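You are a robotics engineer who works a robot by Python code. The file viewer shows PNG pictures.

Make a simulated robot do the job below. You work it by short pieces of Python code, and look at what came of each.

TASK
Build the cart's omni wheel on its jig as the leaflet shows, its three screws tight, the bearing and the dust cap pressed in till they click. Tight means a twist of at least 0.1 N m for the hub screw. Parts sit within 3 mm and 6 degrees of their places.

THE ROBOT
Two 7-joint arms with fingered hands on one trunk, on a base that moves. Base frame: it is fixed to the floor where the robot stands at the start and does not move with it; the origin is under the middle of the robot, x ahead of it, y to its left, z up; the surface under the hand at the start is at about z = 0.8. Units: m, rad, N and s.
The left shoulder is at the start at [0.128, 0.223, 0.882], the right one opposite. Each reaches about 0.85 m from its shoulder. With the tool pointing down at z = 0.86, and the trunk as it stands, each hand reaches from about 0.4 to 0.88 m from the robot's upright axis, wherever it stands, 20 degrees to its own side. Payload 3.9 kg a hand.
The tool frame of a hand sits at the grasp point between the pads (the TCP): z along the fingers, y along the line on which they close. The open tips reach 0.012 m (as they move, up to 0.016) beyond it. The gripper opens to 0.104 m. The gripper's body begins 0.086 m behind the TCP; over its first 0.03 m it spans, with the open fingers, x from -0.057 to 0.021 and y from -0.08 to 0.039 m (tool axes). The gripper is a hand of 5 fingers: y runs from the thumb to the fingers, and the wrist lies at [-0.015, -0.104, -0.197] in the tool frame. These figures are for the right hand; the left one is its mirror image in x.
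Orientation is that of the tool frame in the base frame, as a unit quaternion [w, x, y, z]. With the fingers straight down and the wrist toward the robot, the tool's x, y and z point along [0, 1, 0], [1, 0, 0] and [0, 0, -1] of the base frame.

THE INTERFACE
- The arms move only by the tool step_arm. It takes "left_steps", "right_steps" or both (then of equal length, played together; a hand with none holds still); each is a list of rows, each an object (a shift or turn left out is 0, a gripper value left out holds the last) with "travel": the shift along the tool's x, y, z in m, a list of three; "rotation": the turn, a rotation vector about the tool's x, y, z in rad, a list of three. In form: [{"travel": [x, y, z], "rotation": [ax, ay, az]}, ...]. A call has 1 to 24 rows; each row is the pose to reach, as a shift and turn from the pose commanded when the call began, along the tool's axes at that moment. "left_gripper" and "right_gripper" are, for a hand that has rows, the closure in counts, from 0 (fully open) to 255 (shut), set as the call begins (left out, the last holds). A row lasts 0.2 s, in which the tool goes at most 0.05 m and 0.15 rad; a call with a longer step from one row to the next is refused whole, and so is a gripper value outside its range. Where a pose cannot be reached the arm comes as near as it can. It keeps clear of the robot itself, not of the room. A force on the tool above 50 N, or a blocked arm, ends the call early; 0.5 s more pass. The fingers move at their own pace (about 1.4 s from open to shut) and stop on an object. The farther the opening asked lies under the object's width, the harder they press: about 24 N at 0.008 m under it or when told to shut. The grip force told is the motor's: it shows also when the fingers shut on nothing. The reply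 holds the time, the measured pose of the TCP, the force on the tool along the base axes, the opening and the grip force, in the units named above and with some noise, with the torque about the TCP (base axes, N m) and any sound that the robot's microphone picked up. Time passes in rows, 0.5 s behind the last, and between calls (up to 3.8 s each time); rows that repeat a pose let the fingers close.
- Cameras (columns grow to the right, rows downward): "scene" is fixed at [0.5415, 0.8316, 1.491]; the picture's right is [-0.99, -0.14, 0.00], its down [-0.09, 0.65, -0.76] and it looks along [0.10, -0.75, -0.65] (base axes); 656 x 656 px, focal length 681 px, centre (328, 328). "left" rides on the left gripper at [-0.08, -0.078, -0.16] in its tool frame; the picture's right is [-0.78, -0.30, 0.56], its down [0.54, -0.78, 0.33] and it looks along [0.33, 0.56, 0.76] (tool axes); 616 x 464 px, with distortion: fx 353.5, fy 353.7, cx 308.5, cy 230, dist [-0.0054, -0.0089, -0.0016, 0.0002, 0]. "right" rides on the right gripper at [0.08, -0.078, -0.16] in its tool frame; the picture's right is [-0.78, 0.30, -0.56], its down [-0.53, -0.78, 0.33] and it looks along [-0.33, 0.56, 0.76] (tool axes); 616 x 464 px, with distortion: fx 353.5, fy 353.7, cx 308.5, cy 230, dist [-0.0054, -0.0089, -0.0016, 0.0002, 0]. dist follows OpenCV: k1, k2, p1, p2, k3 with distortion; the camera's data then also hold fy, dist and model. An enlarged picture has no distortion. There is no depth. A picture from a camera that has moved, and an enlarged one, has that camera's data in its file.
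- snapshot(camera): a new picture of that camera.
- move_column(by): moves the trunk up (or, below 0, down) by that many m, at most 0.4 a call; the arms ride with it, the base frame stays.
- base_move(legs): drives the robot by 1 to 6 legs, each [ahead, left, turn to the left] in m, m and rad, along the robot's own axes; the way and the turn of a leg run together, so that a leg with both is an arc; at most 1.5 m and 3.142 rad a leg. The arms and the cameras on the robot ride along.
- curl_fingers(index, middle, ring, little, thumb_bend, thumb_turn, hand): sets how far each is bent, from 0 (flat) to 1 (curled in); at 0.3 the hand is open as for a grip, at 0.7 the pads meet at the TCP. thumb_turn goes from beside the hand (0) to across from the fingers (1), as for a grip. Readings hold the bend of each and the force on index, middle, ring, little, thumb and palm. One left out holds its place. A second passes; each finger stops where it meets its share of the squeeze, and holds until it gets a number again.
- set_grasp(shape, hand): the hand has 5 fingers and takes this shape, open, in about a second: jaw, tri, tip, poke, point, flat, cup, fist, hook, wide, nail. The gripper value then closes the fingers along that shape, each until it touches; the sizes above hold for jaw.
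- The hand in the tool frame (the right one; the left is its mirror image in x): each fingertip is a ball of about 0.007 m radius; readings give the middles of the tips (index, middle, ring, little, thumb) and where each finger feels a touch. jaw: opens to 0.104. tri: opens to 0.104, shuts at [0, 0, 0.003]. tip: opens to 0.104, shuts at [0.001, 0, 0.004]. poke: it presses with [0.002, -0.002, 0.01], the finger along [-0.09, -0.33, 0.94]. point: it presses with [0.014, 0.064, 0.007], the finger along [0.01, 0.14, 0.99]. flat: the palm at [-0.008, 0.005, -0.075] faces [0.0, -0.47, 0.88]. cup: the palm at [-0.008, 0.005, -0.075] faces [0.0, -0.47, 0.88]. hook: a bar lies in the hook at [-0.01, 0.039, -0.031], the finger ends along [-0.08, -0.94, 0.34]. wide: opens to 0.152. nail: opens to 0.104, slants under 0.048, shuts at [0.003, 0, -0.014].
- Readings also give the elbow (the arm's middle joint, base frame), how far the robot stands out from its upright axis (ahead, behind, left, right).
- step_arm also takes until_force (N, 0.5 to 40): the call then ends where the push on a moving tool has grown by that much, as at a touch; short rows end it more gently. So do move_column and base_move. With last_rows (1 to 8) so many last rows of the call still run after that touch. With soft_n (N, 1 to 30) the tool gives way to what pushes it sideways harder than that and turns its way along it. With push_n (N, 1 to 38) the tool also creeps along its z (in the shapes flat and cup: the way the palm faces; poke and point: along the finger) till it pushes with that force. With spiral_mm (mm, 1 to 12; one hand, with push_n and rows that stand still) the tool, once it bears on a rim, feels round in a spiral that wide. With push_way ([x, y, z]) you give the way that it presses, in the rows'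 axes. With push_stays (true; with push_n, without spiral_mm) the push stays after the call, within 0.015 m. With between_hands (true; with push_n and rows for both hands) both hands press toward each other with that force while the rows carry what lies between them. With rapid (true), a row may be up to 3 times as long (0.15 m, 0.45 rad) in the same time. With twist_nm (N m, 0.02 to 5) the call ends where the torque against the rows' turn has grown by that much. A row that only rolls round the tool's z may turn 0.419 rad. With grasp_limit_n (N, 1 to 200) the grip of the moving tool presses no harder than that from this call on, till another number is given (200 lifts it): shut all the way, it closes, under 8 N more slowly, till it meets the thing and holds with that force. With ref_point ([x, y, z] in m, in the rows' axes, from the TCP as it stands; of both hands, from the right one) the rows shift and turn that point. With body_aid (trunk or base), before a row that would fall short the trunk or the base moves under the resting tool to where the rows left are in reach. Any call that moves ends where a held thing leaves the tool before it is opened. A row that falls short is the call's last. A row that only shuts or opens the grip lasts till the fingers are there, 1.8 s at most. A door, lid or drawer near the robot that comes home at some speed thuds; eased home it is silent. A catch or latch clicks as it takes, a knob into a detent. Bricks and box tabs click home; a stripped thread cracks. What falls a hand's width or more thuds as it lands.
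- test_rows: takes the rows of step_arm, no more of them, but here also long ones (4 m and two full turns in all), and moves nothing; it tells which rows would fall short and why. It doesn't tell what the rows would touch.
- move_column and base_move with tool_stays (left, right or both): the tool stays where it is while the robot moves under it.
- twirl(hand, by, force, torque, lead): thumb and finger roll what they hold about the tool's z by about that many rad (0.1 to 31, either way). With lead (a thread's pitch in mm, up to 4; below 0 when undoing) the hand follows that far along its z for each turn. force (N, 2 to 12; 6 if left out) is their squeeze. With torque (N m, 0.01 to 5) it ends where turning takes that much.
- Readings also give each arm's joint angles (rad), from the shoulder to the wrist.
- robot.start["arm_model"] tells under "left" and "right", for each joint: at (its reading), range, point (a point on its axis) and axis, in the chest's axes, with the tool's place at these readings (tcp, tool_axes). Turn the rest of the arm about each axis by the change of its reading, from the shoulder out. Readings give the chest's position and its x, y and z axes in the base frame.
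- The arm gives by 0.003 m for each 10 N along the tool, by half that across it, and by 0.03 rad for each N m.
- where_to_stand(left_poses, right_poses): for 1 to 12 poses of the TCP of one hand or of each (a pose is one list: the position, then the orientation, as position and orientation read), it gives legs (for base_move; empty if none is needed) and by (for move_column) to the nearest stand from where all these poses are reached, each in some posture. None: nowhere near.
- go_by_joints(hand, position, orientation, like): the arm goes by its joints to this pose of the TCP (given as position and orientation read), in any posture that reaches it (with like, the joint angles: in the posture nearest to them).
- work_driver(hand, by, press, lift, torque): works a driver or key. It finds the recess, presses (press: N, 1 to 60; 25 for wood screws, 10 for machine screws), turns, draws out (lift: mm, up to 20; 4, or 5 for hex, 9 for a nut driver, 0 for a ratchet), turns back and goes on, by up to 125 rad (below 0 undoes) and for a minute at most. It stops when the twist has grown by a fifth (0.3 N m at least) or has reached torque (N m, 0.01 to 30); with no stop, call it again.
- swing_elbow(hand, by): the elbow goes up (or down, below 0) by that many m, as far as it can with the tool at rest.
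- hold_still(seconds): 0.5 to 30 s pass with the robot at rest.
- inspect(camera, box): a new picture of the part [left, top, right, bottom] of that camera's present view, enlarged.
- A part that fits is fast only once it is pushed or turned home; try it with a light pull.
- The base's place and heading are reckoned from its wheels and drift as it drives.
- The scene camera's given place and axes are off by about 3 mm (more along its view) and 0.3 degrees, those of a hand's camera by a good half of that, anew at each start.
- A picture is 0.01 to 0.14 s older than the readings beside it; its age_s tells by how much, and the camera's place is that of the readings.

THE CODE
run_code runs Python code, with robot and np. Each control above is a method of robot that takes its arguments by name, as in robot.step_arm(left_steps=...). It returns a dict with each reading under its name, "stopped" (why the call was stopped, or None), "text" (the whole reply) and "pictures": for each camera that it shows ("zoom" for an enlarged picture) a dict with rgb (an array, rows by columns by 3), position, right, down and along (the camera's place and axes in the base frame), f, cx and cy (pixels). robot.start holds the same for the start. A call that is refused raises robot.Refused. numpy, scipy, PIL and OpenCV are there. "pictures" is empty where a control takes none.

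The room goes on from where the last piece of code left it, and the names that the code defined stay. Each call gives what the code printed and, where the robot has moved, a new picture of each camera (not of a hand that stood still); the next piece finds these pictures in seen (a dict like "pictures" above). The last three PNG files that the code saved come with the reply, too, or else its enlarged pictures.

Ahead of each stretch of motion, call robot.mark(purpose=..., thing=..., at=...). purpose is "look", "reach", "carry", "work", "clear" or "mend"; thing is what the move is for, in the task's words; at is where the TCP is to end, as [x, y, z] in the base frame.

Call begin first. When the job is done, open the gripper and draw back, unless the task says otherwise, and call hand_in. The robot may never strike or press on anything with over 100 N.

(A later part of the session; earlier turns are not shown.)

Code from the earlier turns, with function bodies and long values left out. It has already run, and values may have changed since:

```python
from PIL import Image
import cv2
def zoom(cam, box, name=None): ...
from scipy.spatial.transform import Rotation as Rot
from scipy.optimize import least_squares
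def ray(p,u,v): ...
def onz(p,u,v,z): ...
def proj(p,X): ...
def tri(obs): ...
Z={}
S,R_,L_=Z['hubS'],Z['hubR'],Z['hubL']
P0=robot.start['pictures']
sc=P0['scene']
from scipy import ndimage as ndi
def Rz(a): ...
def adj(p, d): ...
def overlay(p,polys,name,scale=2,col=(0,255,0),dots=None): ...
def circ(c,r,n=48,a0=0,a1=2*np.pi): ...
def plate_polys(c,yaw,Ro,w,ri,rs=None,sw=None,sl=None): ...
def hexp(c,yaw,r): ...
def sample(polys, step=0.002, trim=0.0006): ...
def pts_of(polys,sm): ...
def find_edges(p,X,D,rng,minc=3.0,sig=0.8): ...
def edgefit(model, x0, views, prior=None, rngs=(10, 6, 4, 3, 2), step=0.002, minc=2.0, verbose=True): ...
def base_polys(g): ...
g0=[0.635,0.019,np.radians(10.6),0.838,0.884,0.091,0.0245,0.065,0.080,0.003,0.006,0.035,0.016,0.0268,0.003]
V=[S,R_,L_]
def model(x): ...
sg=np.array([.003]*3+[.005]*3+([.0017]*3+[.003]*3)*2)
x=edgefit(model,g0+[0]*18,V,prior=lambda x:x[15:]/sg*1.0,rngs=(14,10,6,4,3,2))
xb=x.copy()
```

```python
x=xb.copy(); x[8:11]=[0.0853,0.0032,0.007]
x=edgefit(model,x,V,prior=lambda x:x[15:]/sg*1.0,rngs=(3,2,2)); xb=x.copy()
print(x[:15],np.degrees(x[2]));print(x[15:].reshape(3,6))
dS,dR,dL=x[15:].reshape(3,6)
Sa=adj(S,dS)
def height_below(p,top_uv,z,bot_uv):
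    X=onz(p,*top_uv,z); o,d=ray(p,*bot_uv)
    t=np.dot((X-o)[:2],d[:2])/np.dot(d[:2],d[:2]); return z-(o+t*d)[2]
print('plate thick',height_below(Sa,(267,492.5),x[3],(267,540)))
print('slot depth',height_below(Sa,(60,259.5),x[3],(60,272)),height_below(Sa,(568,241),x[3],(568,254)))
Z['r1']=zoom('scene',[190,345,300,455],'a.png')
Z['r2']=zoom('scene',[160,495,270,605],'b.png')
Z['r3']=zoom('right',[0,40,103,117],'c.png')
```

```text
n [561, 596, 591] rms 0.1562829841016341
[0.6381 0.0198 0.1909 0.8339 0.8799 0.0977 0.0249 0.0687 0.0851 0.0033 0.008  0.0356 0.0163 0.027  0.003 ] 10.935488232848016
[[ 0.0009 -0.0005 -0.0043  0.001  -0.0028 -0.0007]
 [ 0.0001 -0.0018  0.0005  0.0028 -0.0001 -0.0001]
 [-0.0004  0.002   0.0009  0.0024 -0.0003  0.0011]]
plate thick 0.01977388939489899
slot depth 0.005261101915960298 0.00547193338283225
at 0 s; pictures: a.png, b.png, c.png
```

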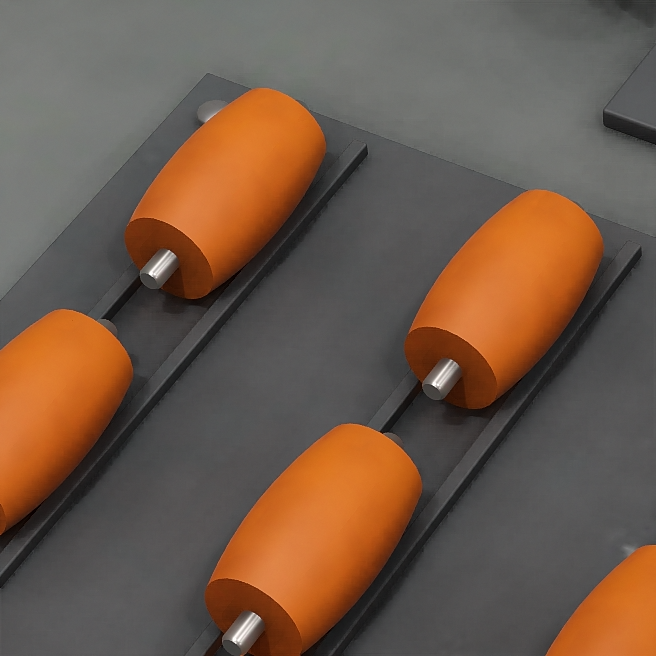

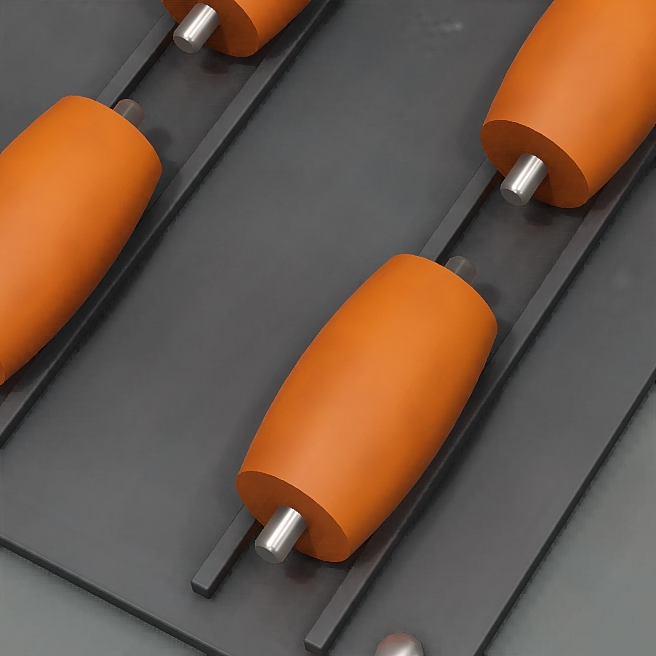

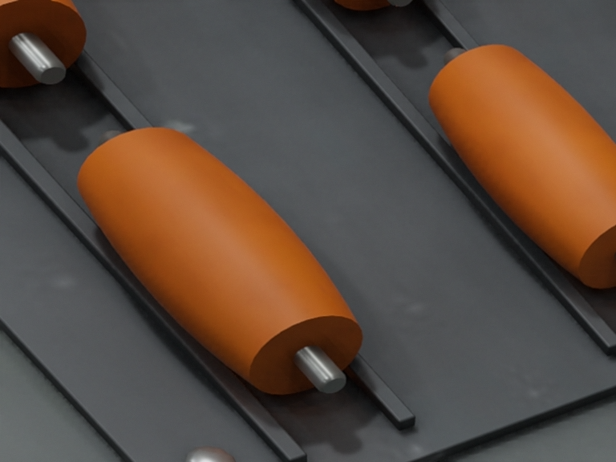

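```python
def orange(p):
    im=p['rgb'].astype(float); im=np.stack([ndi.gaussian_filter(im[:,:,c],0.6) for c in range(3)],2)
    return (im[...,0]-im[...,2])/(im[...,0]+im[...,2]+12)
TH=np.linspace(0,2*np.pi,48,endpoint=False); DIRS=np.stack([np.cos(TH),np.sin(TH)],1)
def blobs(p,minA=300):
    im=p['rgb'].astype(float); o=orange(p); m=(o>0.35)&(im[...,0]>1.25*im[...,1])
    lab,n=ndi.label(m); out=[]
    rb=im[...,0]-im[...,2]
    for i in range(1,n+1):
        mm=lab==i
        if mm.sum()<minA: continue
        ys,xs=np.nonzero(mm)
        edge=xs.min()<2 or ys.min()<2 or xs.max()>m.shape[1]-3 or ys.max()>m.shape[0]-3
        # half-level boundary of R-B against the local inside value
        inner=ndi.binary_erosion(mm,iterations=2)
        if inner.sum()<20: continue
        x0,x1,y0,y1=max(xs.min()-5,0),xs.max()+6,max(ys.min()-5,0),ys.max()+6
        idx=ndi.distance_transform_edt(~inner[y0:y1,x0:x1],return_distances=False,return_indices=True)
        sub=rb[y0:y1,x0:x1]; ref=ndi.gaussian_filter(sub[idx[0],idx[1]],1.0)
        rel=ndi.gaussian_filter(sub,0.5)/np.maximum(ref,8)*ndi.binary_dilation(mm,iterations=3)[y0:y1,x0:x1]
        up=cv2.resize(rel,None,fx=4,fy=4,interpolation=cv2.INTER_LINEAR)>0.5
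        l2,n2=ndi.label(up); up=l2==(np.argmax(np.bincount(l2.ravel())[1:])+1)
        yy,xx=np.nonzero(up^ndi.binary_erosion(up)); P=np.stack([(xx+0.5)/4-0.5+x0,(yy+0.5)/4-0.5+y0],1)
        out.append(dict(c=np.array([xs.mean(),ys.mean()]),h=(P@DIRS.T).max(0)+0.12,edge=edge,A=mm.sum(),P=P))
    return out
_s=np.linspace(-1,1,13); _a=np.linspace(0,2*np.pi,40,endpoint=False)
def barrel(c,ax,Lr,r0,r1):
    ax=ax/np.linalg.norm(ax); e1=np.cross(ax,[0,0,1.]); e1/=np.linalg.norm(e1); e2=np.cross(ax,e1)
    r=r0-(r0-r1)*_s**2
    return (np.array(c)+_s[:,None,None]*Lr/2*ax+r[:,None,None]*(np.cos(_a)[None,:,None]*e1+np.sin(_a)[None,:,None]*e2)).reshape(-1,3)
def supp(p,X): return (proj(p,X)@DIRS.T).max(0)
Z['rS1']=zoom('scene',[125,350,345,520]); Z['rS2']=zoom('scene',[80,420,300,600])
views=[(adj(Z['rS1'],dS)),adj(Z['rS2'],dS),adj(Z['rR'],dR),adj(Z['rL'],dL),adj(Z['r3'],dR)]
a_t=np.radians(70.9); ut=np.array([np.cos(a_t),np.sin(a_t),0]); nt=np.array([np.sin(a_t),-np.cos(a_t),0])
r31=np.array([0.633,0.229,0.817])
C0=np.array([r31+nt*0.0755*i+ut*0.081*j for i in range(3) for j in range(4)])
obs=[]
for vi,p in enumerate(views):
    uv=proj(p,C0)
    for b in blobs(p):
        if b['edge']: continue
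        k=np.linalg.norm(uv-b['c'],axis=1).argmin()
        if vi==3 and k in(2,3,7): continue
        obs.append((vi,k,b['h']))
print([(a,b) for a,b,c in obs])
def res(x):
    r=[]
    for vi,k,h in obs:
        c=[x[4+3*k],x[5+3*k],x[3]]; a=x[6+3*k]
        r.append(supp(views[vi],barrel(c,np.array([np.cos(a),np.sin(a),0]),*x[:3]))-h)
    return np.concatenate(r)
x0=np.r_[0.047,0.014,0.011,0.817,np.c_[C0[:,:2],np.full(12,a_t)].ravel()]
o=least_squares(res,x0,x_scale=1e-3,loss='soft_l1'); print(np.sqrt(np.mean(o.fun**2)),o.x[:4]); RL=o.x[4:].reshape(12,3); print(np.c_[RL[:,:2],np.degrees(RL[:,2]),RL[:,:2]@nt[:2],RL[:,:2]@ut[:2]])
rollgeo=o.x[:4].copy()
```

```text
[(0, np.int64(8)), (0, np.int64(4)), (0, np.int64(0)), (0, np.int64(9)), (0, np.int64(5)), (0, np.int64(1)), (0, np.int64(10)), (0, np.int64(6)), (0, np.int64(2)), (1, np.int64(5)), (1, np.int64(10)), (1, np.int64(6)), (1, np.int64(2)), (1, np.int64(11)), (1, np.int64(7)), (1, np.int64(3)), (2, np.int64(8)), (2, np.int64(4)), (2, np.int64(0)), (3, np.int64(8)), (3, np.int64(9)), (3, np.int64(10)), (3, np.int64(4)), (3, np.int64(11)), (3, np.int64(5)), (3, np.int64(6)), (3, np.int64(0)), (3, np.int64(1)), (4, np.int64(0))]
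1.14593716984865 [0.0483 0.0151 0.012  0.8185]
[[ 0.6326  0.2332 70.6327  0.5214  0.4274]
 [ 0.6588  0.3092 70.9118  0.5214  0.5077]
 [ 0.6849  0.3848 71.1842  0.5213  0.5877]
 [ 0.7111  0.4605 71.1637  0.5213  0.6679]
 [ 0.7036  0.2088 70.6063  0.5965  0.4276]
 [ 0.7298  0.2846 71.0233  0.5965  0.5077]
 [ 0.7559  0.3603 70.9949  0.5964  0.5878]
 [ 0.7821  0.436  71.1376  0.5964  0.6679]
 [ 0.7746  0.1843 70.5406  0.6716  0.4277]
 [ 0.8008  0.2601 70.9767  0.6716  0.5078]
 [ 0.8269  0.3357 71.021   0.6716  0.5878]
 [ 0.8531  0.4115 70.8815  0.6715  0.668 ]]
at 0 s; pictures: 022_zoom.png, 023_zoom.png
```

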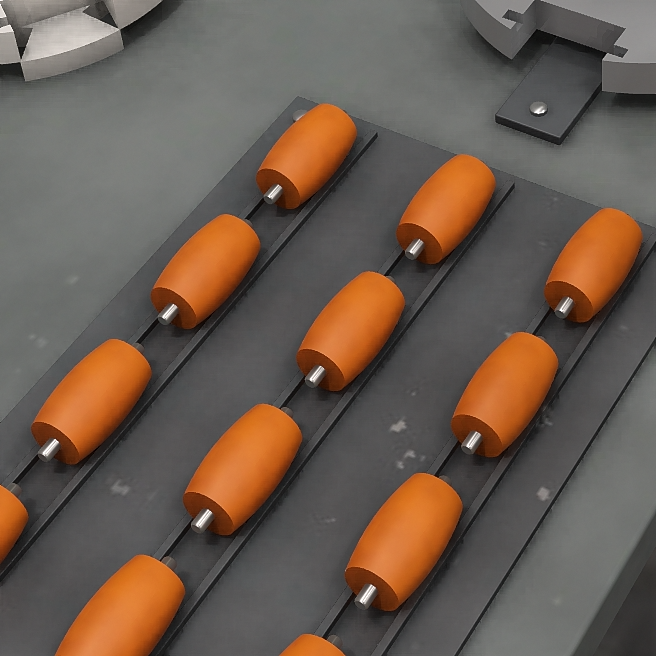

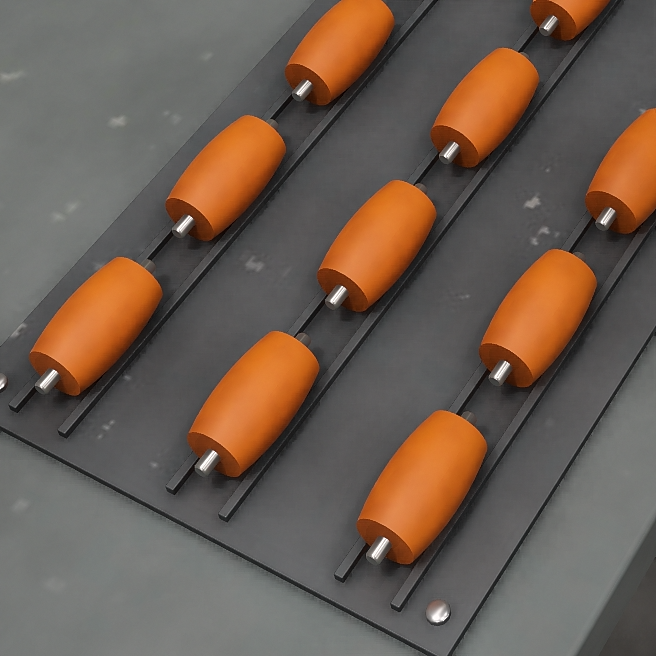

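```python
Z['wS']=zoom('scene',[55,230,205,380]); Z['bS']=zoom('scene',[357,160,477,280])
wS=adj(Z['wS'],dS); wR=adj(Z['wR'],dR); bS=adj(Z['bS'],dS)
hs=[(348,223),(423,255),(400,320),(294,352),(217,318),(244,252)]
print(np.array([onz(wS,*q,0.84) for q in hs]))
hr=[(301,146),(374,202),(391,271),(337,287),(260,231),(244,158)]
print(np.array([onz(wR,*q,0.84) for q in hr]))
def white_polys(g):
    cx,cy,yaw,z,Ro,w,ri,rs,sw,sl,rh=g; c=np.array([cx,cy,z])
    return plate_polys(c,yaw,Ro,w,ri,rs,sw,sl)+[hexp(c,yaw+np.pi/6,rh)]
H=np.array([onz(wS,*q,0.84) for q in hs]); c=H.mean(0); a=np.angle(np.sum(((H-c)[:,0]+1j*(H-c)[:,1])**6))/6
xw=edgefit(lambda x:[(dict(v),white_polys(x)) for v in(wS,wR)],[c[0],c[1],a-np.pi/6,0.84,.0977,.025,.0687,.0851,.0033,.008,.0375],[wS,wR],rngs=(8,5,3,2))
print(xw,np.degrees(xw[2]))
overlay(wS,white_polys(xw),'a.png',1.3); overlay(wR,white_polys(xw),'b.png',1.3)
Z['smS']=zoom('scene',[385,130,515,215],'c.png')
```

```text
[[0.9672 0.0147 0.84  ]
 [0.9339 0.0295 0.84  ]
 [0.9295 0.0664 0.84  ]
 [0.9597 0.0883 0.84  ]
 [0.9932 0.0739 0.84  ]
 [0.9981 0.0363 0.84  ]]
[[0.9871 0.0646 0.84  ]
 [0.9916 0.0274 0.84  ]
 [0.9619 0.0056 0.84  ]
 [0.9292 0.0201 0.84  ]
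 [0.9245 0.0569 0.84  ]
 [0.9545 0.0789 0.84  ]]
n [540, 113] rms 0.24926979963001117
[ 0.9636  0.052  -0.9388  0.8404  0.0966  0.0247  0.0679  0.0842  0.0033  0.0079  0.0373] -53.7904527670816
at 0 s; pictures: a.png, b.png, c.png
```

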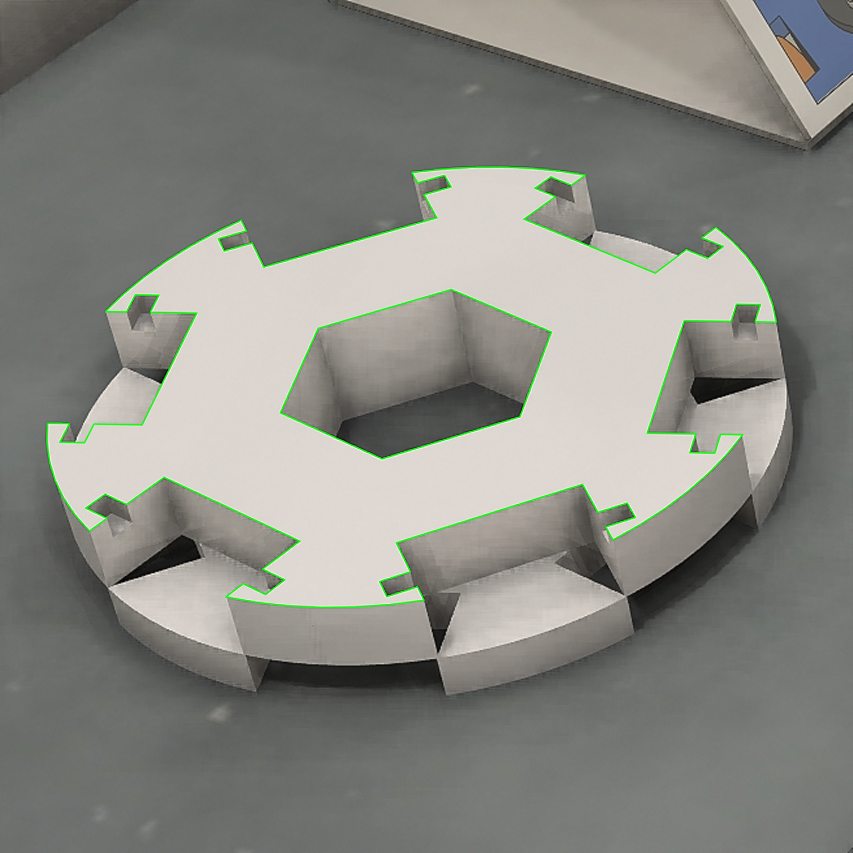

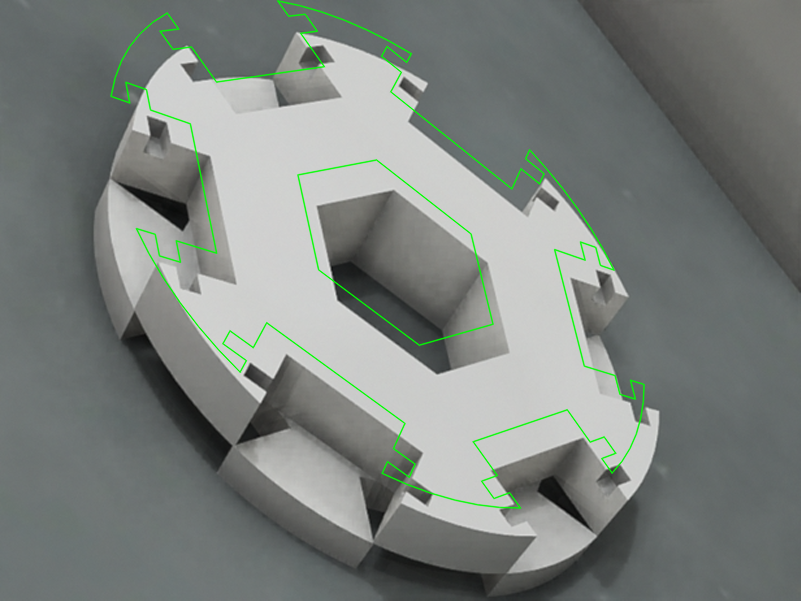

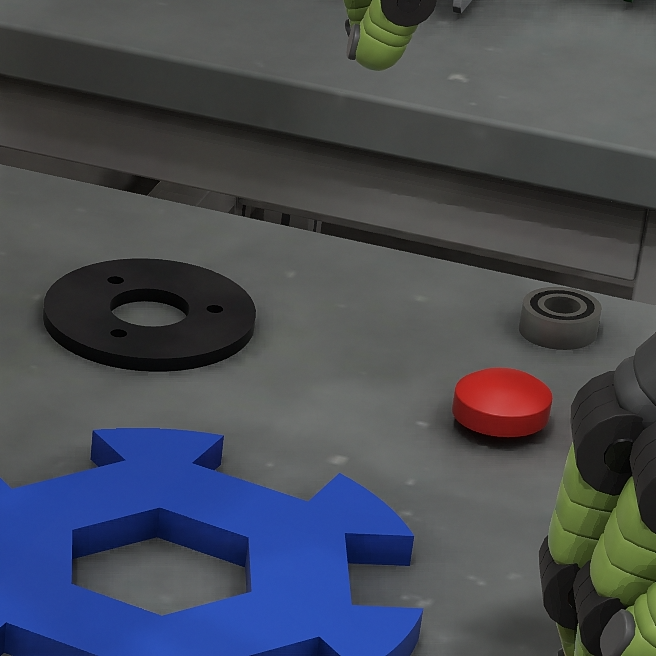

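```python
H=np.array([onz(wS,*q,0.833) for q in hs]); c=H.mean(0); print(c,np.mean([onz(wR,*q,0.833) for q in hr],0))
xw=edgefit(lambda x:[(dict(v),white_polys(x)) for v in(wS,wR)],[c[0],c[1],xw[2],0.833,.0977,.025,.0687,.0851,.0033,.008,.0377],[wS,wR],rngs=(10,6,3,2))
print(xw,np.degrees(xw[2]))
print('white layers',height_below(wS,(176,460),xw[3],(184,507)),height_below(wS,(323,452),xw[3],(343,534)))
overlay(wR,white_polys(xw),'b.png',1.3)
def blue_polys(g):
    cx,cy,yaw,z,Ro,w,ri,rh=g; c=np.array([cx,cy,z])
    return plate_polys(c,yaw,Ro,w,ri)+[hexp(c,yaw+np.pi/6,rh)]
sm=adj(Z['smS'],dS)
Hh=np.array([onz(sm,*q,0.814) for q in [(158,509),(248,537),(251,590),(162,616),(72,585),(72,531)]]); c=Hh.mean(0); a=np.angle(np.sum(((Hh-c)[:,0]+1j*(Hh-c)[:,1])**6))/6
xbl=edgefit(lambda x:[(dict(bS),blue_polys([x[0],x[1],x[2],x[3],0.0977,x[4],x[5],x[6]]))],[c[0],c[1],a-np.pi/6,0.814,.025,.0687,.0377],[bS],rngs=(8,5,3,2))
print(xbl,np.degrees(xbl[2]))
overlay(bS,blue_polys([*xbl[:4],0.0977,*xbl[4:]]),'a.png',1.3)
print('blue thick',height_below(sm,(413,537),xbl[3],(411,564)))
Z['kR']=zoom('right',[340,360,470,464],'c.png')
```

```text
[0.9682 0.0431 0.833 ] [0.9679 0.0426 0.833 ]
n [540, 540] rms 0.1260508325452314
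[ 0.9686  0.0426 -0.9389  0.8326  0.0977  0.025   0.0686  0.0851  0.0033  0.008   0.0377] -53.793556760642765
white layers 0.020413994624772114 0.037154494329838084
n [504] rms 0.08573272462591168
[ 0.5312 -0.2768 -0.9969  0.8129  0.025   0.0686  0.0378] -57.11851343005719
blue thick 0.01157403195230644
at 0 s; pictures: b.png, a.png, c.png
```

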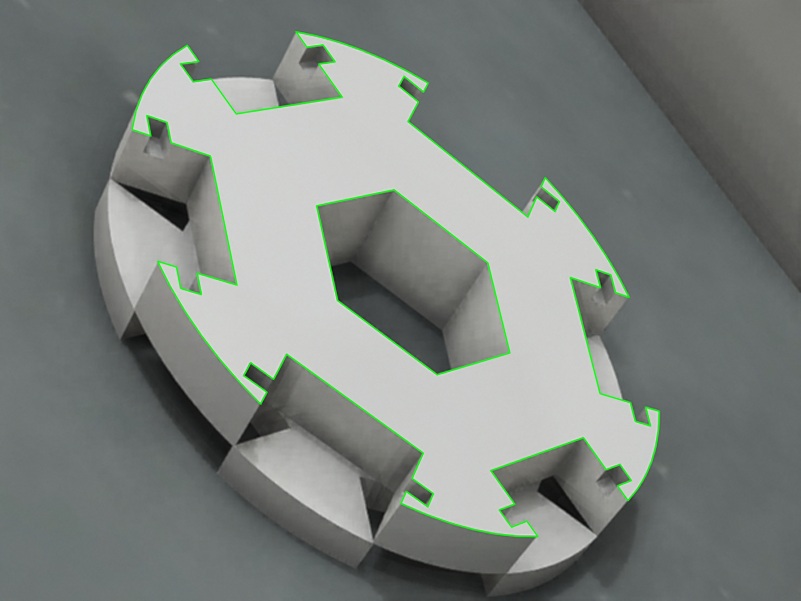

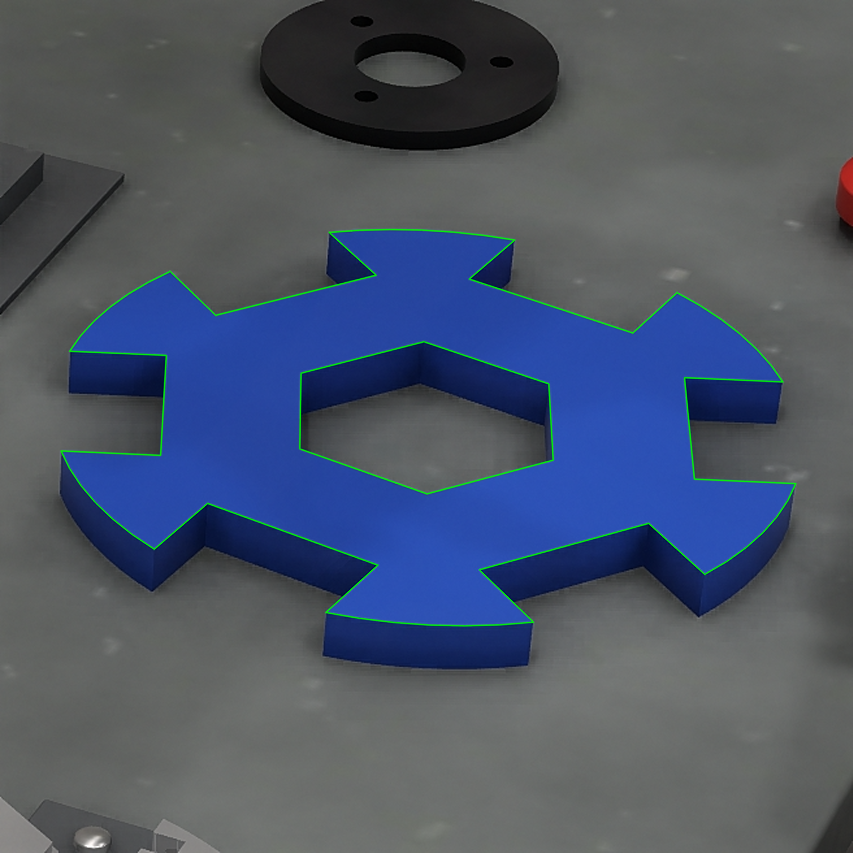

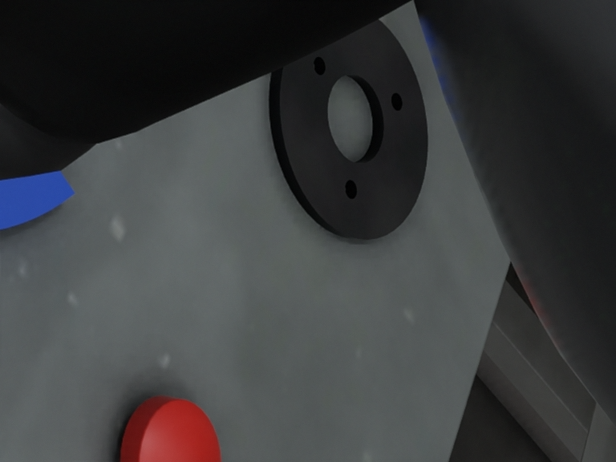

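```python
Z['k1']=zoom('scene',[380,135,450,205],'a.png'); Z['k2']=zoom('scene',[460,145,520,205],'b.png'); Z['k3']=zoom('scene',[310,165,370,225],'c.png')
kR=adj(Z['kR'],dR); k1=adj(Z['k1'],dS); k2=adj(Z['k2'],dS); k3=adj(Z['k3'],dS)
print(tri([(sm,149.5,307),(kR,356,118)]))
for q in [(116,280),(215,309.5),(118.5,333)]: print(onz(sm,*q,0.806))
for q in [(319.5,65.5),(397,102),(351,189.5)]: print(onz(kR,*q,0.806))
```

```text
(array([ 0.5435, -0.4885,  0.8055]), array([0.0001, 0.0001]))
[ 0.5585 -0.5096  0.806 ]
[ 0.5164 -0.4888  0.806 ]
[ 0.5552 -0.463   0.806 ]
[ 0.5552 -0.4637  0.806 ]
[ 0.5585 -0.5106  0.806 ]
[ 0.5163 -0.4902  0.806 ]
at 0 s; pictures: a.png, b.png, c.png
```

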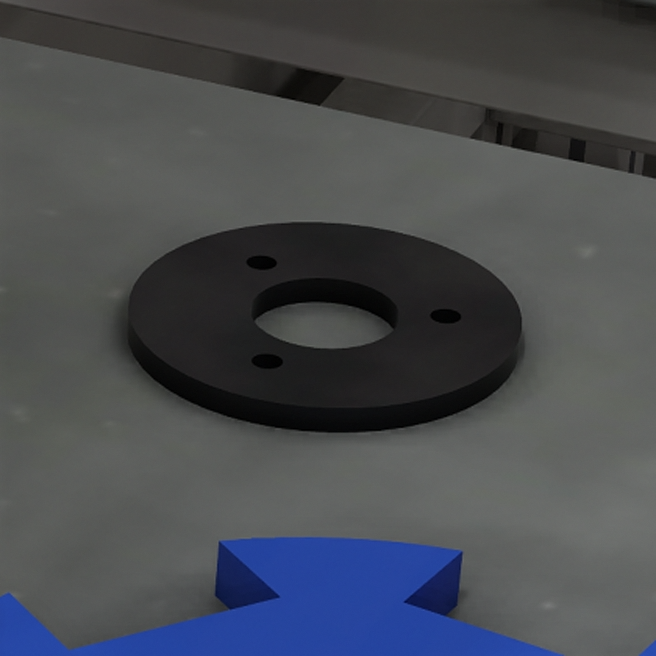

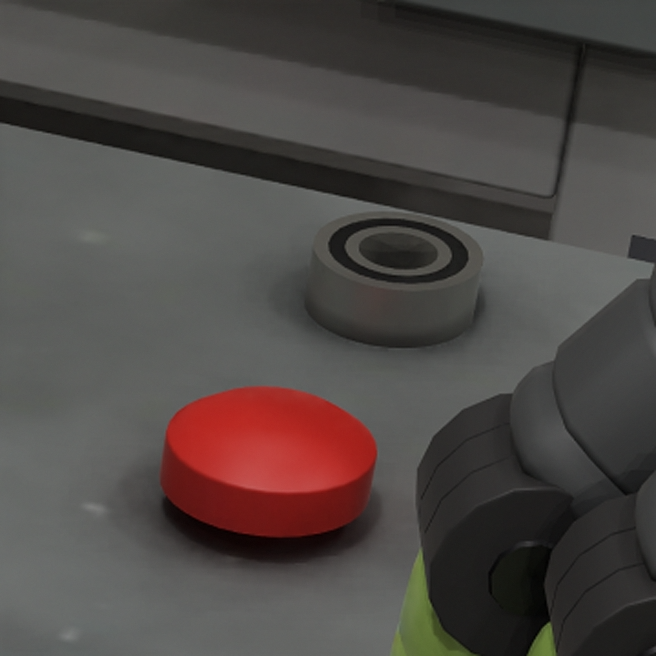

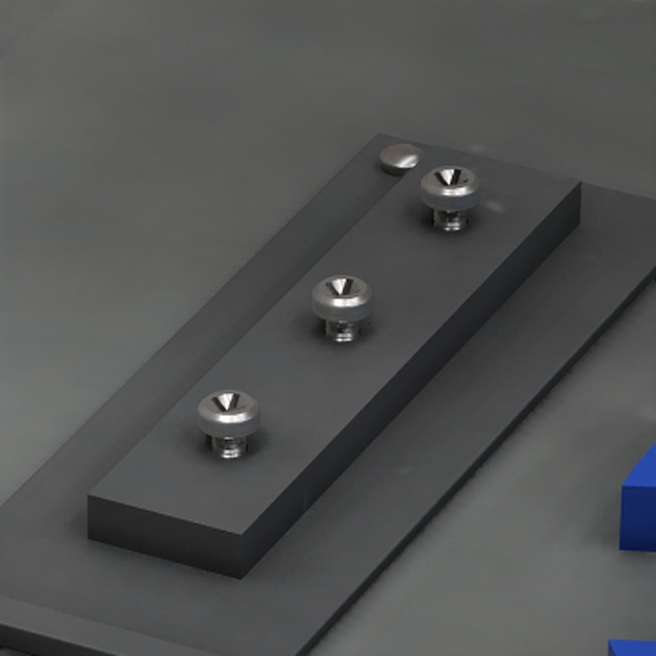

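```python
def black_polys(g):
    cx,cy,yaw,z,Ro,ri,rc,rh=g; c=np.array([cx,cy,z])
    return [circ(c,Ro,60),circ(c,ri,36)]+[circ(c+Rz(yaw+k*2*np.pi/3)@[rc,0,0],rh,10) for k in range(3)]
xk=edgefit(lambda x:[(dict(v),black_polys(x)) for v in(k1,kR)],[0.5434,-0.4885,np.radians(-56),0.8055,0.045,0.0165,0.027,0.0033],[k1,kR],rngs=(8,5,3,2),minc=0.8)
print('black',xk,np.degrees(xk[2]), 'thick',height_below(k1,(328,408),xk[3],(328,432)))
def ring(p,l,r,z):
    a=onz(p,*l,z);b=onz(p,*r,z); return (a+b)/2,np.linalg.norm(a-b)
print('bearing bottom',ring(k2,(306,300),(477,306),0.80))
cb=ring(k2,(306,300),(477,306),0.80)[0]
for z in(0.812,0.814,0.816): print('bearing top',z,ring(k2,(313,248),(483,254),z),ring(k2,(359,249),(438,251),z)[1])
print('bearing h',height_below(k2,(397,291),0.814,(392,347)))
for z in(0.816,0.82):print('cap',ring(k2,(165,440),(377,448),z))
print('cap side',height_below(k2,(270,492),0.818,(268,536)))
print('strip thick',height_below(k3,(244,534),0.81,(242,578)))
for q in[(229,455),(342,338),(450,228)]: print('screw foot',onz(k3,*q,0.811))
print('head',ring(k3,(196,419),(262,419),0.82),ring(k3,(209,445),(249,445),0.815), height_below(k3,(229,401),0.822,(229,448)))
Z['d1']=zoom('scene',[265,25,375,155],'a.png'); d1=adj(Z['d1'],dS)
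# arm model
AM=robot.start['arm_model']
def fk(hand,q):
    m=AM[hand]; Rr=np.eye(3); t=np.zeros(3); pts=[]
    for i in range(7):
        ax=np.array(m['axis'][i]); p=np.array(m['point'][i]); pts.append(Rr@p+t)
        Ri=Rot.from_rotvec(ax/np.linalg.norm(ax)*(q[i]-m['at'][i])).as_matrix()
        t=Rr@(p-Ri@p)+t; Rr=Rr@Ri
    return Rr@np.array(m['tcp'])+t, Rr@np.array(m['tool_axes']).T, np.array(pts)
def quat2R(q): return Rot.from_quat([q[1],q[2],q[3],q[0]]).as_matrix()
def R2quat(Rm): q=Rot.from_matrix(Rm).as_quat(); return [float(q[3]),float(q[0]),float(q[1]),float(q[2])]
st=robot.start; Cp=np.array(st['chest position']); CR=np.array(st['chest axes']).T
print(CR)
for h in('left','right'):
    p,Rm,pts=fk(h,st[h+'_joint angles']); print(Cp+CR@p,Cp+CR.T@p,st[h+'_position'],st[h+'_elbow'],Cp+CR@pts[3])
```

```text
n [126, 110] rms 0.20158699453012088
black [ 0.5435 -0.4885 -0.971   0.8053  0.0441  0.0167  0.0271  0.0036] -55.6349914398793 thick 0.005830019525751906
bearing bottom (array([ 0.3738, -0.502 ,  0.8   ]), np.float64(0.03245473314889484))
bearing top 0.812 (array([ 0.3745, -0.4999,  0.812 ]), np.float64(0.03204807452898513)) 0.014933044097860622
bearing top 0.814 (array([ 0.375, -0.496,  0.814]), np.float64(0.031953073858791536)) 0.014888777812969035
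bearing top 0.816 (array([ 0.3755, -0.492 ,  0.816 ]), np.float64(0.03185807318859789)) 0.014844511528077375
bearing h 0.01158153566283704
cap (array([ 0.402 , -0.4137,  0.816 ]), np.float64(0.03818882906092804))
cap (array([ 0.4028, -0.4062,  0.82  ]), np.float64(0.037961071133873245))
cap side 0.008801313288702928
strip thick 0.00881778490155638
screw foot [ 0.696  -0.3011  0.811 ]
screw foot [ 0.6813 -0.3441  0.811 ]
screw foot [ 0.6666 -0.3864  0.811 ]
head (array([ 0.6956, -0.2981,  0.82  ]), np.float64(0.011509050216719906)) (array([ 0.6955, -0.2978,  0.815 ]), np.float64(0.006991448498707943)) 0.009373245785609385
[[ 0.9064  0.      0.4223]
 [-0.0004  1.      0.0008]
 [-0.4223 -0.0009  0.9064]]
[0.3947 0.2706 1.1449] [0.0987 0.2701 1.2883] [0.3976, 0.2707, 1.1432] [0.123, 0.4324, 1.1353] [0.121  0.4316 1.1374]
[ 0.4298 -0.0575  1.1154] [ 0.1443 -0.058   1.2957] [0.4328, -0.0584, 1.1128] [0.3115, -0.321, 1.1357] [ 0.3128 -0.3189  1.1361]
at 0 s; pictures: a.png
```

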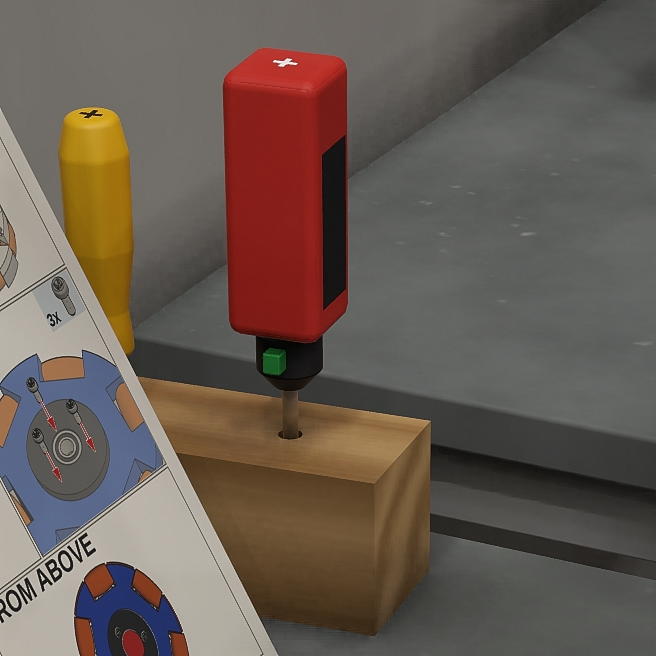

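```python
B=onz(d1,375,635,0.80)
def zabove(p,X,uv):
    o,d=ray(p,*uv); t=np.dot((X-o)[:2],d[:2])/np.dot(d[:2],d[:2]); return o+t*d
T=zabove(d1,B,(374,483)); print(B,T, onz(d1,431,421,T[2]), onz(d1,139,378,T[2]))
Hd=onz(d1,290,435,T[2]); print('hole',Hd)
for n,uv in {'top':(285,63),'bodybot':(289,322),'chuckbot':(290,388)}.items(): print(n,zabove(d1,Hd,uv))
zt=zabove(d1,Hd,(285,63))[2]
print([onz(d1,*q,zt-0.002) for q in[(222,78),(318,88),(348,60),(256,47)]])
print('leaflet top corners')
for uv,base in (((98,95),(197,256)),((242,21),(311,157))):
    o,d=ray(adj(sc,dS),*uv); b=onz(adj(sc,dS),*base,0.80)
    t=((b-o)@ut)/(d@ut); print(b,o+t*d)
a=adj(sc,dS)
print('edge',[onz(a,*q,0.8)@nt for q in[(258,656),(490,250)]], 'right end',onz(k2,0,123,0.8)@ut,onz(k2,640,258,0.8)@ut)
print('legs',onz(a,456,431,0),onz(a,481,382,0))
print('base front',onz(a,508,570,0.3),onz(a,508,570,0.2))
```

```text
[ 0.7342 -0.556   0.8   ] [ 0.7345 -0.556   0.8698] [ 0.7185 -0.6234  0.8698] [ 0.8549 -0.6534  0.8698]
hole [ 0.7777 -0.6005  0.8698]
top [ 0.7769 -0.6006  1.0266]
bodybot [ 0.7772 -0.6005  0.9198]
chuckbot [ 0.7773 -0.6005  0.8909]
[array([ 0.8004, -0.5853,  1.0246]), array([ 0.76  , -0.5783,  1.0246]), array([ 0.7529, -0.6138,  1.0246]), array([ 0.793 , -0.6251,  1.0246])]
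leaflet top corners
[ 0.9101 -0.1212  0.8   ] [ 1.0517 -0.1703  1.0626]
[ 0.7698 -0.5215  0.8   ] [ 0.9129 -0.571   1.0624]
edge [np.float64(0.4403584998979622), np.float64(0.444116279312882)] right end -0.39013974611914504 -0.39145697444704536
legs [ 0.3619 -0.484   0.    ] [ 0.2854 -0.6919  0.    ]
base front [0.3022 0.1139 0.3   ] [0.282  0.0535 0.2   ]
at 0 s; pictures: none, as the robot has not moved
```

```python
import time
def _rod(ax,a):
    K=np.array([[0,-ax[2],ax[1]],[ax[2],0,-ax[0]],[-ax[1],ax[0],0]]); return np.eye(3)+np.sin(a)*K+(1-np.cos(a))*K@K
AMn={h:dict(ax=np.array(AM[h]['axis'])/np.linalg.norm(AM[h]['axis'],axis=1)[:,None],pt=np.array(AM[h]['point']),at=np.array(AM[h]['at']),tcp=np.array(AM[h]['tcp']),T=Rot.from_matrix(np.array(AM[h]['tool_axes']).T).as_matrix(),rng=np.array(AM[h]['range'])) for h in AM}
def fkj(hand,q):
    m=AMn[hand]; Rr=np.eye(3); t=np.zeros(3); pts=np.zeros((7,3)); axs=np.zeros((7,3))
    for i in range(7):
        p=m['pt'][i]; pts[i]=Rr@p+t; axs[i]=Rr@m['ax'][i]
        Ri=_rod(m['ax'][i],q[i]-m['at'][i]); t=Rr@(p-Ri@p)+t; Rr=Rr@Ri
    e=Rr@m['tcp']+t
    return e,Rr@m['T'],pts,np.vstack([np.cross(axs,e-pts).T,axs.T])
def ik(hand,p,Rm,q0,chest,it=60,margin=0.05,center=0.0):
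    Cp,CR=chest; pl=CR.T@(np.array(p)-Cp); Rl=CR.T@Rm; q=np.array(q0,float); lo,hi=AMn[hand]['rng'].T; lo=lo+margin; hi=hi-margin
    for k in range(it):
        e,Rr,pts,J=fkj(hand,q); err=np.r_[pl-e,0.25*Rot.from_matrix(Rl@Rr.T).as_rotvec()]; J=J.copy(); J[3:]*=0.25
        if np.linalg.norm(err)<3e-4: break
        fr=np.ones(7)
        for _ in range(3):
            Jf=J*fr; dq=Jf.T@np.linalg.solve(Jf@Jf.T+2e-4*np.eye(6),err)
            bad=((q<=lo+1e-6)&(dq<0))|((q>=hi-1e-6)&(dq>0))
            if not bad.any(): break
            fr[bad]=0
        s=np.abs(dq).max()
        if s>0.4: dq*=0.4/s
        q=np.clip(q+dq,lo,hi)
    return q,np.linalg.norm(err),Cp+pts@CR.T
def tool(psi,tilt=0,roll=0):
    # psi: heading of tool y; tilt>0 raises the fingers' (+y) side; roll about tool y
    y=np.array([np.cos(psi),np.sin(psi),0]); z=np.array([0,0,-1.]); x=np.cross(y,z)
    return np.stack([x,y,z],1)@Rot.from_rotvec([-tilt,0,0]).as_matrix()@Rot.from_rotvec([0,roll,0]).as_matrix()
print(tool(0),tool(0,0.5))
def chest_at(bx,by,th,dz=0): return (np.array([bx,by,dz])+Rz(th)@Cp, Rz(th)@CR)
HC=xb[:2].copy(); HY=xb[2]
rs_=np.random.RandomState(0)
def feas(hand,p,Rm,ch,n=6):
    best=None
    for k in range(n):
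        q0=AMn[hand]['at'] if k==0 else rs_.uniform(*AMn[hand]['rng'].T)
        q,e,pts=ik(hand,p,Rm,q0,ch)
        if e<1e-3 and pts[3][2]>0.9: return k,q,pts
    return None
t0=time.time()
for dz in(0,0.2):
  ch=chest_at(0.13,0.0,np.radians(-19),dz)
  for hand in('left',):
    print('dz',dz)
    for k in range(12):
        a=HY+k*np.pi/6; p=np.r_[HC+0.085*np.array([np.cos(a),np.sin(a)]),0.835+0.033*(k%2)]
        f1=feas(hand,p,tool(a,-0.45),ch); f2=feas(hand,p,tool(a+np.pi,0.45),ch)
        print(k,round(np.degrees(a)),'thumb in',None if f1 is None else (f1[0],f1[1].round(1)),'thumb out',None if f2 is None else (f2[0],f2[1].round(1)))
print(time.time()-t0)
```

```text
[[ 0.  1.  0.]
 [ 1.  0.  0.]
 [ 0.  0. -1.]] [[ 0.      0.8776  0.4794]
 [ 1.      0.      0.    ]
 [ 0.      0.4794 -0.8776]]
dz 0
0 11 thumb in (0, array([-0.1,  2.5,  0.7,  1.7,  2.1, -1.3,  1.2])) thumb out None
1 41 thumb in (0, array([ 0.1,  2.5,  0.5,  1.8,  2.2, -1.4,  1.6])) thumb out (0, array([-1. ,  2.2,  1.7,  1.2,  2.7, -1.9, -1.4]))
2 71 thumb in (0, array([ 0.2,  2.5,  0.4,  2. ,  2.3, -1.4,  2.2])) thumb out (0, array([-0.3,  1.8,  0.9,  1.8,  2.8, -1.3, -1.3]))
3 101 thumb in (0, array([ 0.3,  2.5,  0.4,  2.1,  2.4, -1.5,  2.7])) thumb out (3, array([ 0.7,  2.5, -0.5,  2.2, -2.6, -0.9, -1.9]))
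4 131 thumb in (2, array([-0.2,  2.2,  1.1,  2.2, -0.8,  1.7,  0.6])) thumb out None
5 161 thumb in (2, array([ 2.4,  0.8, -1.2,  2.1, -0.8,  1.9,  1.5])) thumb out None
6 191 thumb in (0, array([-0.3,  2.5,  1.2,  2.1,  2.4, -1.4, -1.4])) thumb out None
7 221 thumb in (4, array([ 2.5,  0.6, -1.5,  1.9, -0.9,  1.6,  2.4])) thumb out None
8 251 thumb in None thumb out None
9 281 thumb in None thumb out None
10 311 thumb in (0, array([-0.6,  2.5,  1.4,  1.6,  1.9, -1.5,  0.5])) thumb out None
11 341 thumb in (0, array([-0.3,  2.5,  1.1,  1.6,  2.1, -1.4,  0.8])) thumb out None
dz 0.2
0 11 thumb in (0, array([-0.5,  2.5,  0.6,  1.9,  1.7, -0.9,  1.5])) thumb out None
1 41 thumb in (0, array([-0.3,  2.5,  0.4,  2. ,  1.8, -1. ,  2. ])) thumb out (0, array([-1.1,  2.2,  1.2,  1.3,  2.7, -1.6, -1.9]))
2 71 thumb in (0, array([-0.3,  2.5,  0.3,  2.2,  1.8, -0.9,  2.6])) thumb out (0, array([ 0.8,  1.1, -0.4,  1.7,  2.2, -1.3, -1.4]))
3 101 thumb in (4, array([-0.2,  2.3,  0.5,  2.3, -1.3,  1.2,  0. ])) thumb out (2, array([ 1.9,  1.7, -1.8,  2.2, -0.7,  0.5,  1.9]))
4 131 thumb in None thumb out None
5 161 thumb in (1, array([ 1.5,  0.8, -1. ,  2.4,  1.7, -2. , -1.6])) thumb out None
6 191 thumb in (0, array([-0.7,  2.5,  1. ,  2.3,  1.9, -1. , -1.2])) thumb out None
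7 221 thumb in (0, array([-0.8,  2.5,  1.3,  2.1,  1.8, -1.2, -0.7])) thumb out None
8 251 thumb in (2, array([ 1.5,  0.5, -1. ,  2. ,  1.3, -1.8, -0.3])) thumb out None
9 281 thumb in (0, array([-1. ,  2.5,  1.4,  1.9,  1.6, -1.3,  0.2])) thumb out None
10 311 thumb in (0, array([-0.8,  2.5,  1.1,  1.8,  1.6, -1.1,  0.6])) thumb out None
11 341 thumb in (0, array([-0.6,  2.5,  0.8,  1.8,  1.8, -1. ,  1. ])) thumb out None
9.906940937042236
at 0 s; pictures: none, as the robot has not moved
```

```python
def ikn(hand,p,Rm,q0,chest,it=12,k0=0.15):
    Cp_,CR_=chest; pl=CR_.T@(np.array(p)-Cp_); Rl=CR_.T@Rm; q=np.array(q0,float); lo,hi=AMn[hand]['rng'].T
    for k in range(it):
        e,Rr,pts,J=fkj(hand,q); E=Rl@Rr.T
        err=np.r_[pl-e,0.125*np.array([E[2,1]-E[1,2],E[0,2]-E[2,0],E[1,0]-E[0,1]])]; J[3:]*=0.25
        g=np.exp(-(q-lo)/0.2)-np.exp(-(hi-q)/0.2)
        w=1/(1+30*np.abs(g)**2); Jw=J*w
        Pi=Jw.T@np.linalg.inv(Jw@J.T+1e-4*np.eye(6))
        n=k0*g*(k<it-3); dq=Pi@(err-J@n)+n
        s=np.abs(dq).max()
        if s>0.3: dq*=0.3/s
        q=np.clip(q+dq,lo+0.01,hi-0.01)
    return q,np.linalg.norm(err),Cp_+pts@CR_.T
def follow(hand,q,ch,a,b,n=5):
    # a,b: (pos,psi,tilt)
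    for t in np.arange(1,n+1)/n:
        q,e,pts=ikn(hand,a[0]+(b[0]-a[0])*t,tool(a[1]+(b[1]-a[1])*t,a[2]+(b[2]-a[2])*t),q,ch,it=5 if t<1 else 14)
    lo,hi=AMn[hand]['rng'].T
    return q,e,min((q-lo).min(),(hi-q).min()),pts
def wrap(a): return (a+np.pi)%(2*np.pi)-np.pi
def T2B(d,l,z=0): return nt*d+ut*l+np.array([0,0,z])
th0=a_t-np.pi/2
def evalstand(d,l,th,dz,tau=0.25,verbose=False):
    b=T2B(d,l); ch=chest_at(b[0],b[1],th,dz); h='left'
    s=(ch[0]+ch[1]@AMn[h]['tcp'],th,0); pk=(T2B(0.596,0.51,0.88),th0,0)
    q0,e,m,pts=follow(h,AMn[h]['at'],ch,s,pk)
    out=[]
    for k in range(12):
        a=HY+k*np.pi/6; p=np.r_[HC+0.085*np.array([np.cos(a),np.sin(a)]),0.84+0.033*(k%2)]; best=(-9,)
        for ps,tl in((a,-tau),(a+np.pi,tau)):
            dp=wrap(ps-th0)
            if abs(dp)>2.7: continue
            q,e,m,pts=follow(h,q0,ch,pk,(p,th0+dp,tl))
            sc_=m if e<1.5e-3 else -e*10
            if sc_>best[0]: best=(sc_,round(np.degrees(dp)),'in' if tl<0 else 'out',pts[3][2].round(2))
        out.append(best)
    w=follow(h,q0,ch,pk,(np.r_[xw[:2],0.82],np.radians(6.2),0))
    w2=follow(h,q0,ch,pk,(np.r_[xw[:2],0.82],np.radians(-53.8),0))
    rr=[follow(h,q0,ch,pk,(np.r_[RL[i,:2],0.825],th0,0),3) for i in(0,3,8,11)]
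    f=lambda r: round(r[2] if r[1]<1.5e-3 else -r[1]*10,2)
    print(f'd{d} l{l} th{round(np.degrees(th))} dz{dz}',' '.join(f'{o[0]:.2f}({o[1]})' for o in out),'W',f(w),f(w2),'R',[float(f(r)) for r in rr])
t0=time.time()
for dz in(0,0.15):
    for d,l,th in[(0,0,0),(0,0.15,th0),(0.06,0.15,th0),(0.13,0.15,th0),(0.06,0.3,th0),(0.13,0.3,th0),(0.13,0.42,th0)]:
        evalstand(d,l,th,dz)
print(time.time()-t0)
```

```text
d0 l0 th0 dz0 -2.26(30) -2.05(60) -1.11(-90) 0.15(-60) 0.29(-30) 0.08(0) -1.46(30) -2.22(-120) -2.37(-90) -2.60(-60) -2.56(-30) -2.52(0) W -4.76 -4.9 R [0.36, 0.36, -0.49, -1.58]
d0 l0.15 th-19 dz0 -0.99(30) -0.84(60) 0.27(-90) 0.44(-60) 0.23(-30) 0.03(0) -1.10(-150) -1.40(-120) -1.49(-90) -1.63(-60) -1.52(-30) -1.41(0) W -3.16 -3.11 R [0.34, 0.62, 0.27, 0.46]
d0.06 l0.15 th-19 dz0 -0.45(30) 0.02(-120) 0.32(-90) 0.41(-60) 0.04(-30) 0.02(0) -0.76(-150) -1.01(-120) -1.06(-90) -1.14(-60) -0.94(-30) -0.81(0) W -2.01 -1.37 R [0.15, 0.32, 0.34, 0.62]
d0.13 l0.15 th-19 dz0 -0.02(30) 0.22(-120) 0.30(-90) 0.19(-60) -0.84(-30) -0.21(0) -0.51(-150) -0.70(-120) -0.71(-90) -0.72(-60) -0.49(-30) -0.33(0) W -0.86 -0.34 R [-0.2, 0.29, 0.4, 0.78]
d0.06 l0.3 th-19 dz0 -2.18(30) -1.18(-120) 0.09(-90) 0.16(-60) -0.46(-30) -2.04(0) -2.42(-150) -2.70(-120) -2.80(-90) -2.88(-60) -2.66(-30) -2.49(0) W -3.3 -2.66 R [0.16, 0.27, 0.1, 0.55]
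d0.13 l0.3 th-19 dz0 -1.87(30) -0.49(-120) 0.19(-90) 0.20(-60) -0.63(-30) -2.02(0) -2.21(-150) -2.43(-120) -2.54(-90) -2.53(-60) -2.30(-30) -2.09(0) W -2.49 -1.64 R [-0.14, 0.11, 0.17, 0.51]
d0.13 l0.42 th-19 dz0 -3.00(-150) -1.77(-120) -0.78(-90) -0.97(-60) -2.34(-30) -3.41(0) -3.42(-150) -3.71(-120) -3.87(-90) -3.86(-60) -3.76(-30) -3.46(0) W -3.8 -2.86 R [-0.89, -0.29, -0.96, 0.38]
d0 l0 th0 dz0.15 -2.08(30) -1.78(60) -0.96(-90) 0.19(-60) 0.26(-30) 0.08(0) -1.62(30) -2.01(-120) -2.26(-90) -2.41(-60) -2.45(-30) -2.32(0) W -4.76 -4.23 R [0.35, 0.32, -0.22, -1.15]
d0 l0.15 th-19 dz0.15 -0.75(30) -0.50(60) 0.21(-90) 0.46(-60) 0.14(-30) 0.01(0) -0.99(-150) -1.22(-120) -1.37(-90) -1.41(-60) -1.30(-30) -1.07(0) W -2.97 -3.14 R [0.22, 0.71, 0.29, 0.51]
d0.06 l0.15 th-19 dz0.15 -0.23(30) 0.08(-120) 0.29(-90) 0.27(-60) -0.40(-30) -0.47(0) -0.67(-150) -0.85(-120) -0.95(-90) -0.93(-60) -0.77(-30) -0.52(0) W -1.85 -1.53 R [0.02, 0.55, 0.36, 0.67]
d0.13 l0.15 th-19 dz0.15 0.35(30) 0.34(60) 0.48(-90) 0.03(-60) -1.26(150) -1.00(0) 0.38(-150) 0.40(-120) 0.43(-90) 0.41(-60) 0.39(-30) 0.36(0) W 0.46 0.72 R [-0.91, 0.41, 0.29, 0.76]
d0.06 l0.3 th-19 dz0.15 -2.19(30) -0.98(-120) 0.09(-90) 0.16(-60) -0.66(-30) -2.60(0) -2.41(-150) -2.61(-120) -2.78(-90) -2.77(-60) -2.68(-30) -2.44(0) W -3.27 -2.57 R [0.03, 0.16, 0.11, 0.55]
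d0.13 l0.3 th-19 dz0.15 -1.88(-150) -0.30(-120) 0.13(-90) 0.05(-60) -1.46(-30) -3.10(0) -2.25(-150) -2.40(-120) -2.54(-90) -2.48(-60) -2.37(-30) -2.10(0) W -2.43 -1.52 R [-0.86, -0.16, 0.16, 0.41]
d0.13 l0.42 th-19 dz0.15 -3.02(-150) -1.69(-120) -0.78(-90) -1.17(-60) -3.31(-30) -4.23(0) -3.60(-150) -3.78(-120) -4.00(-90) -3.96(-60) -3.91(-30) -3.62(0) W -3.87 -2.84 R [-1.41, -1.17, -1.01, 0.28]
8.312467336654663
at 0 s; pictures: none, as the robot has not moved
```

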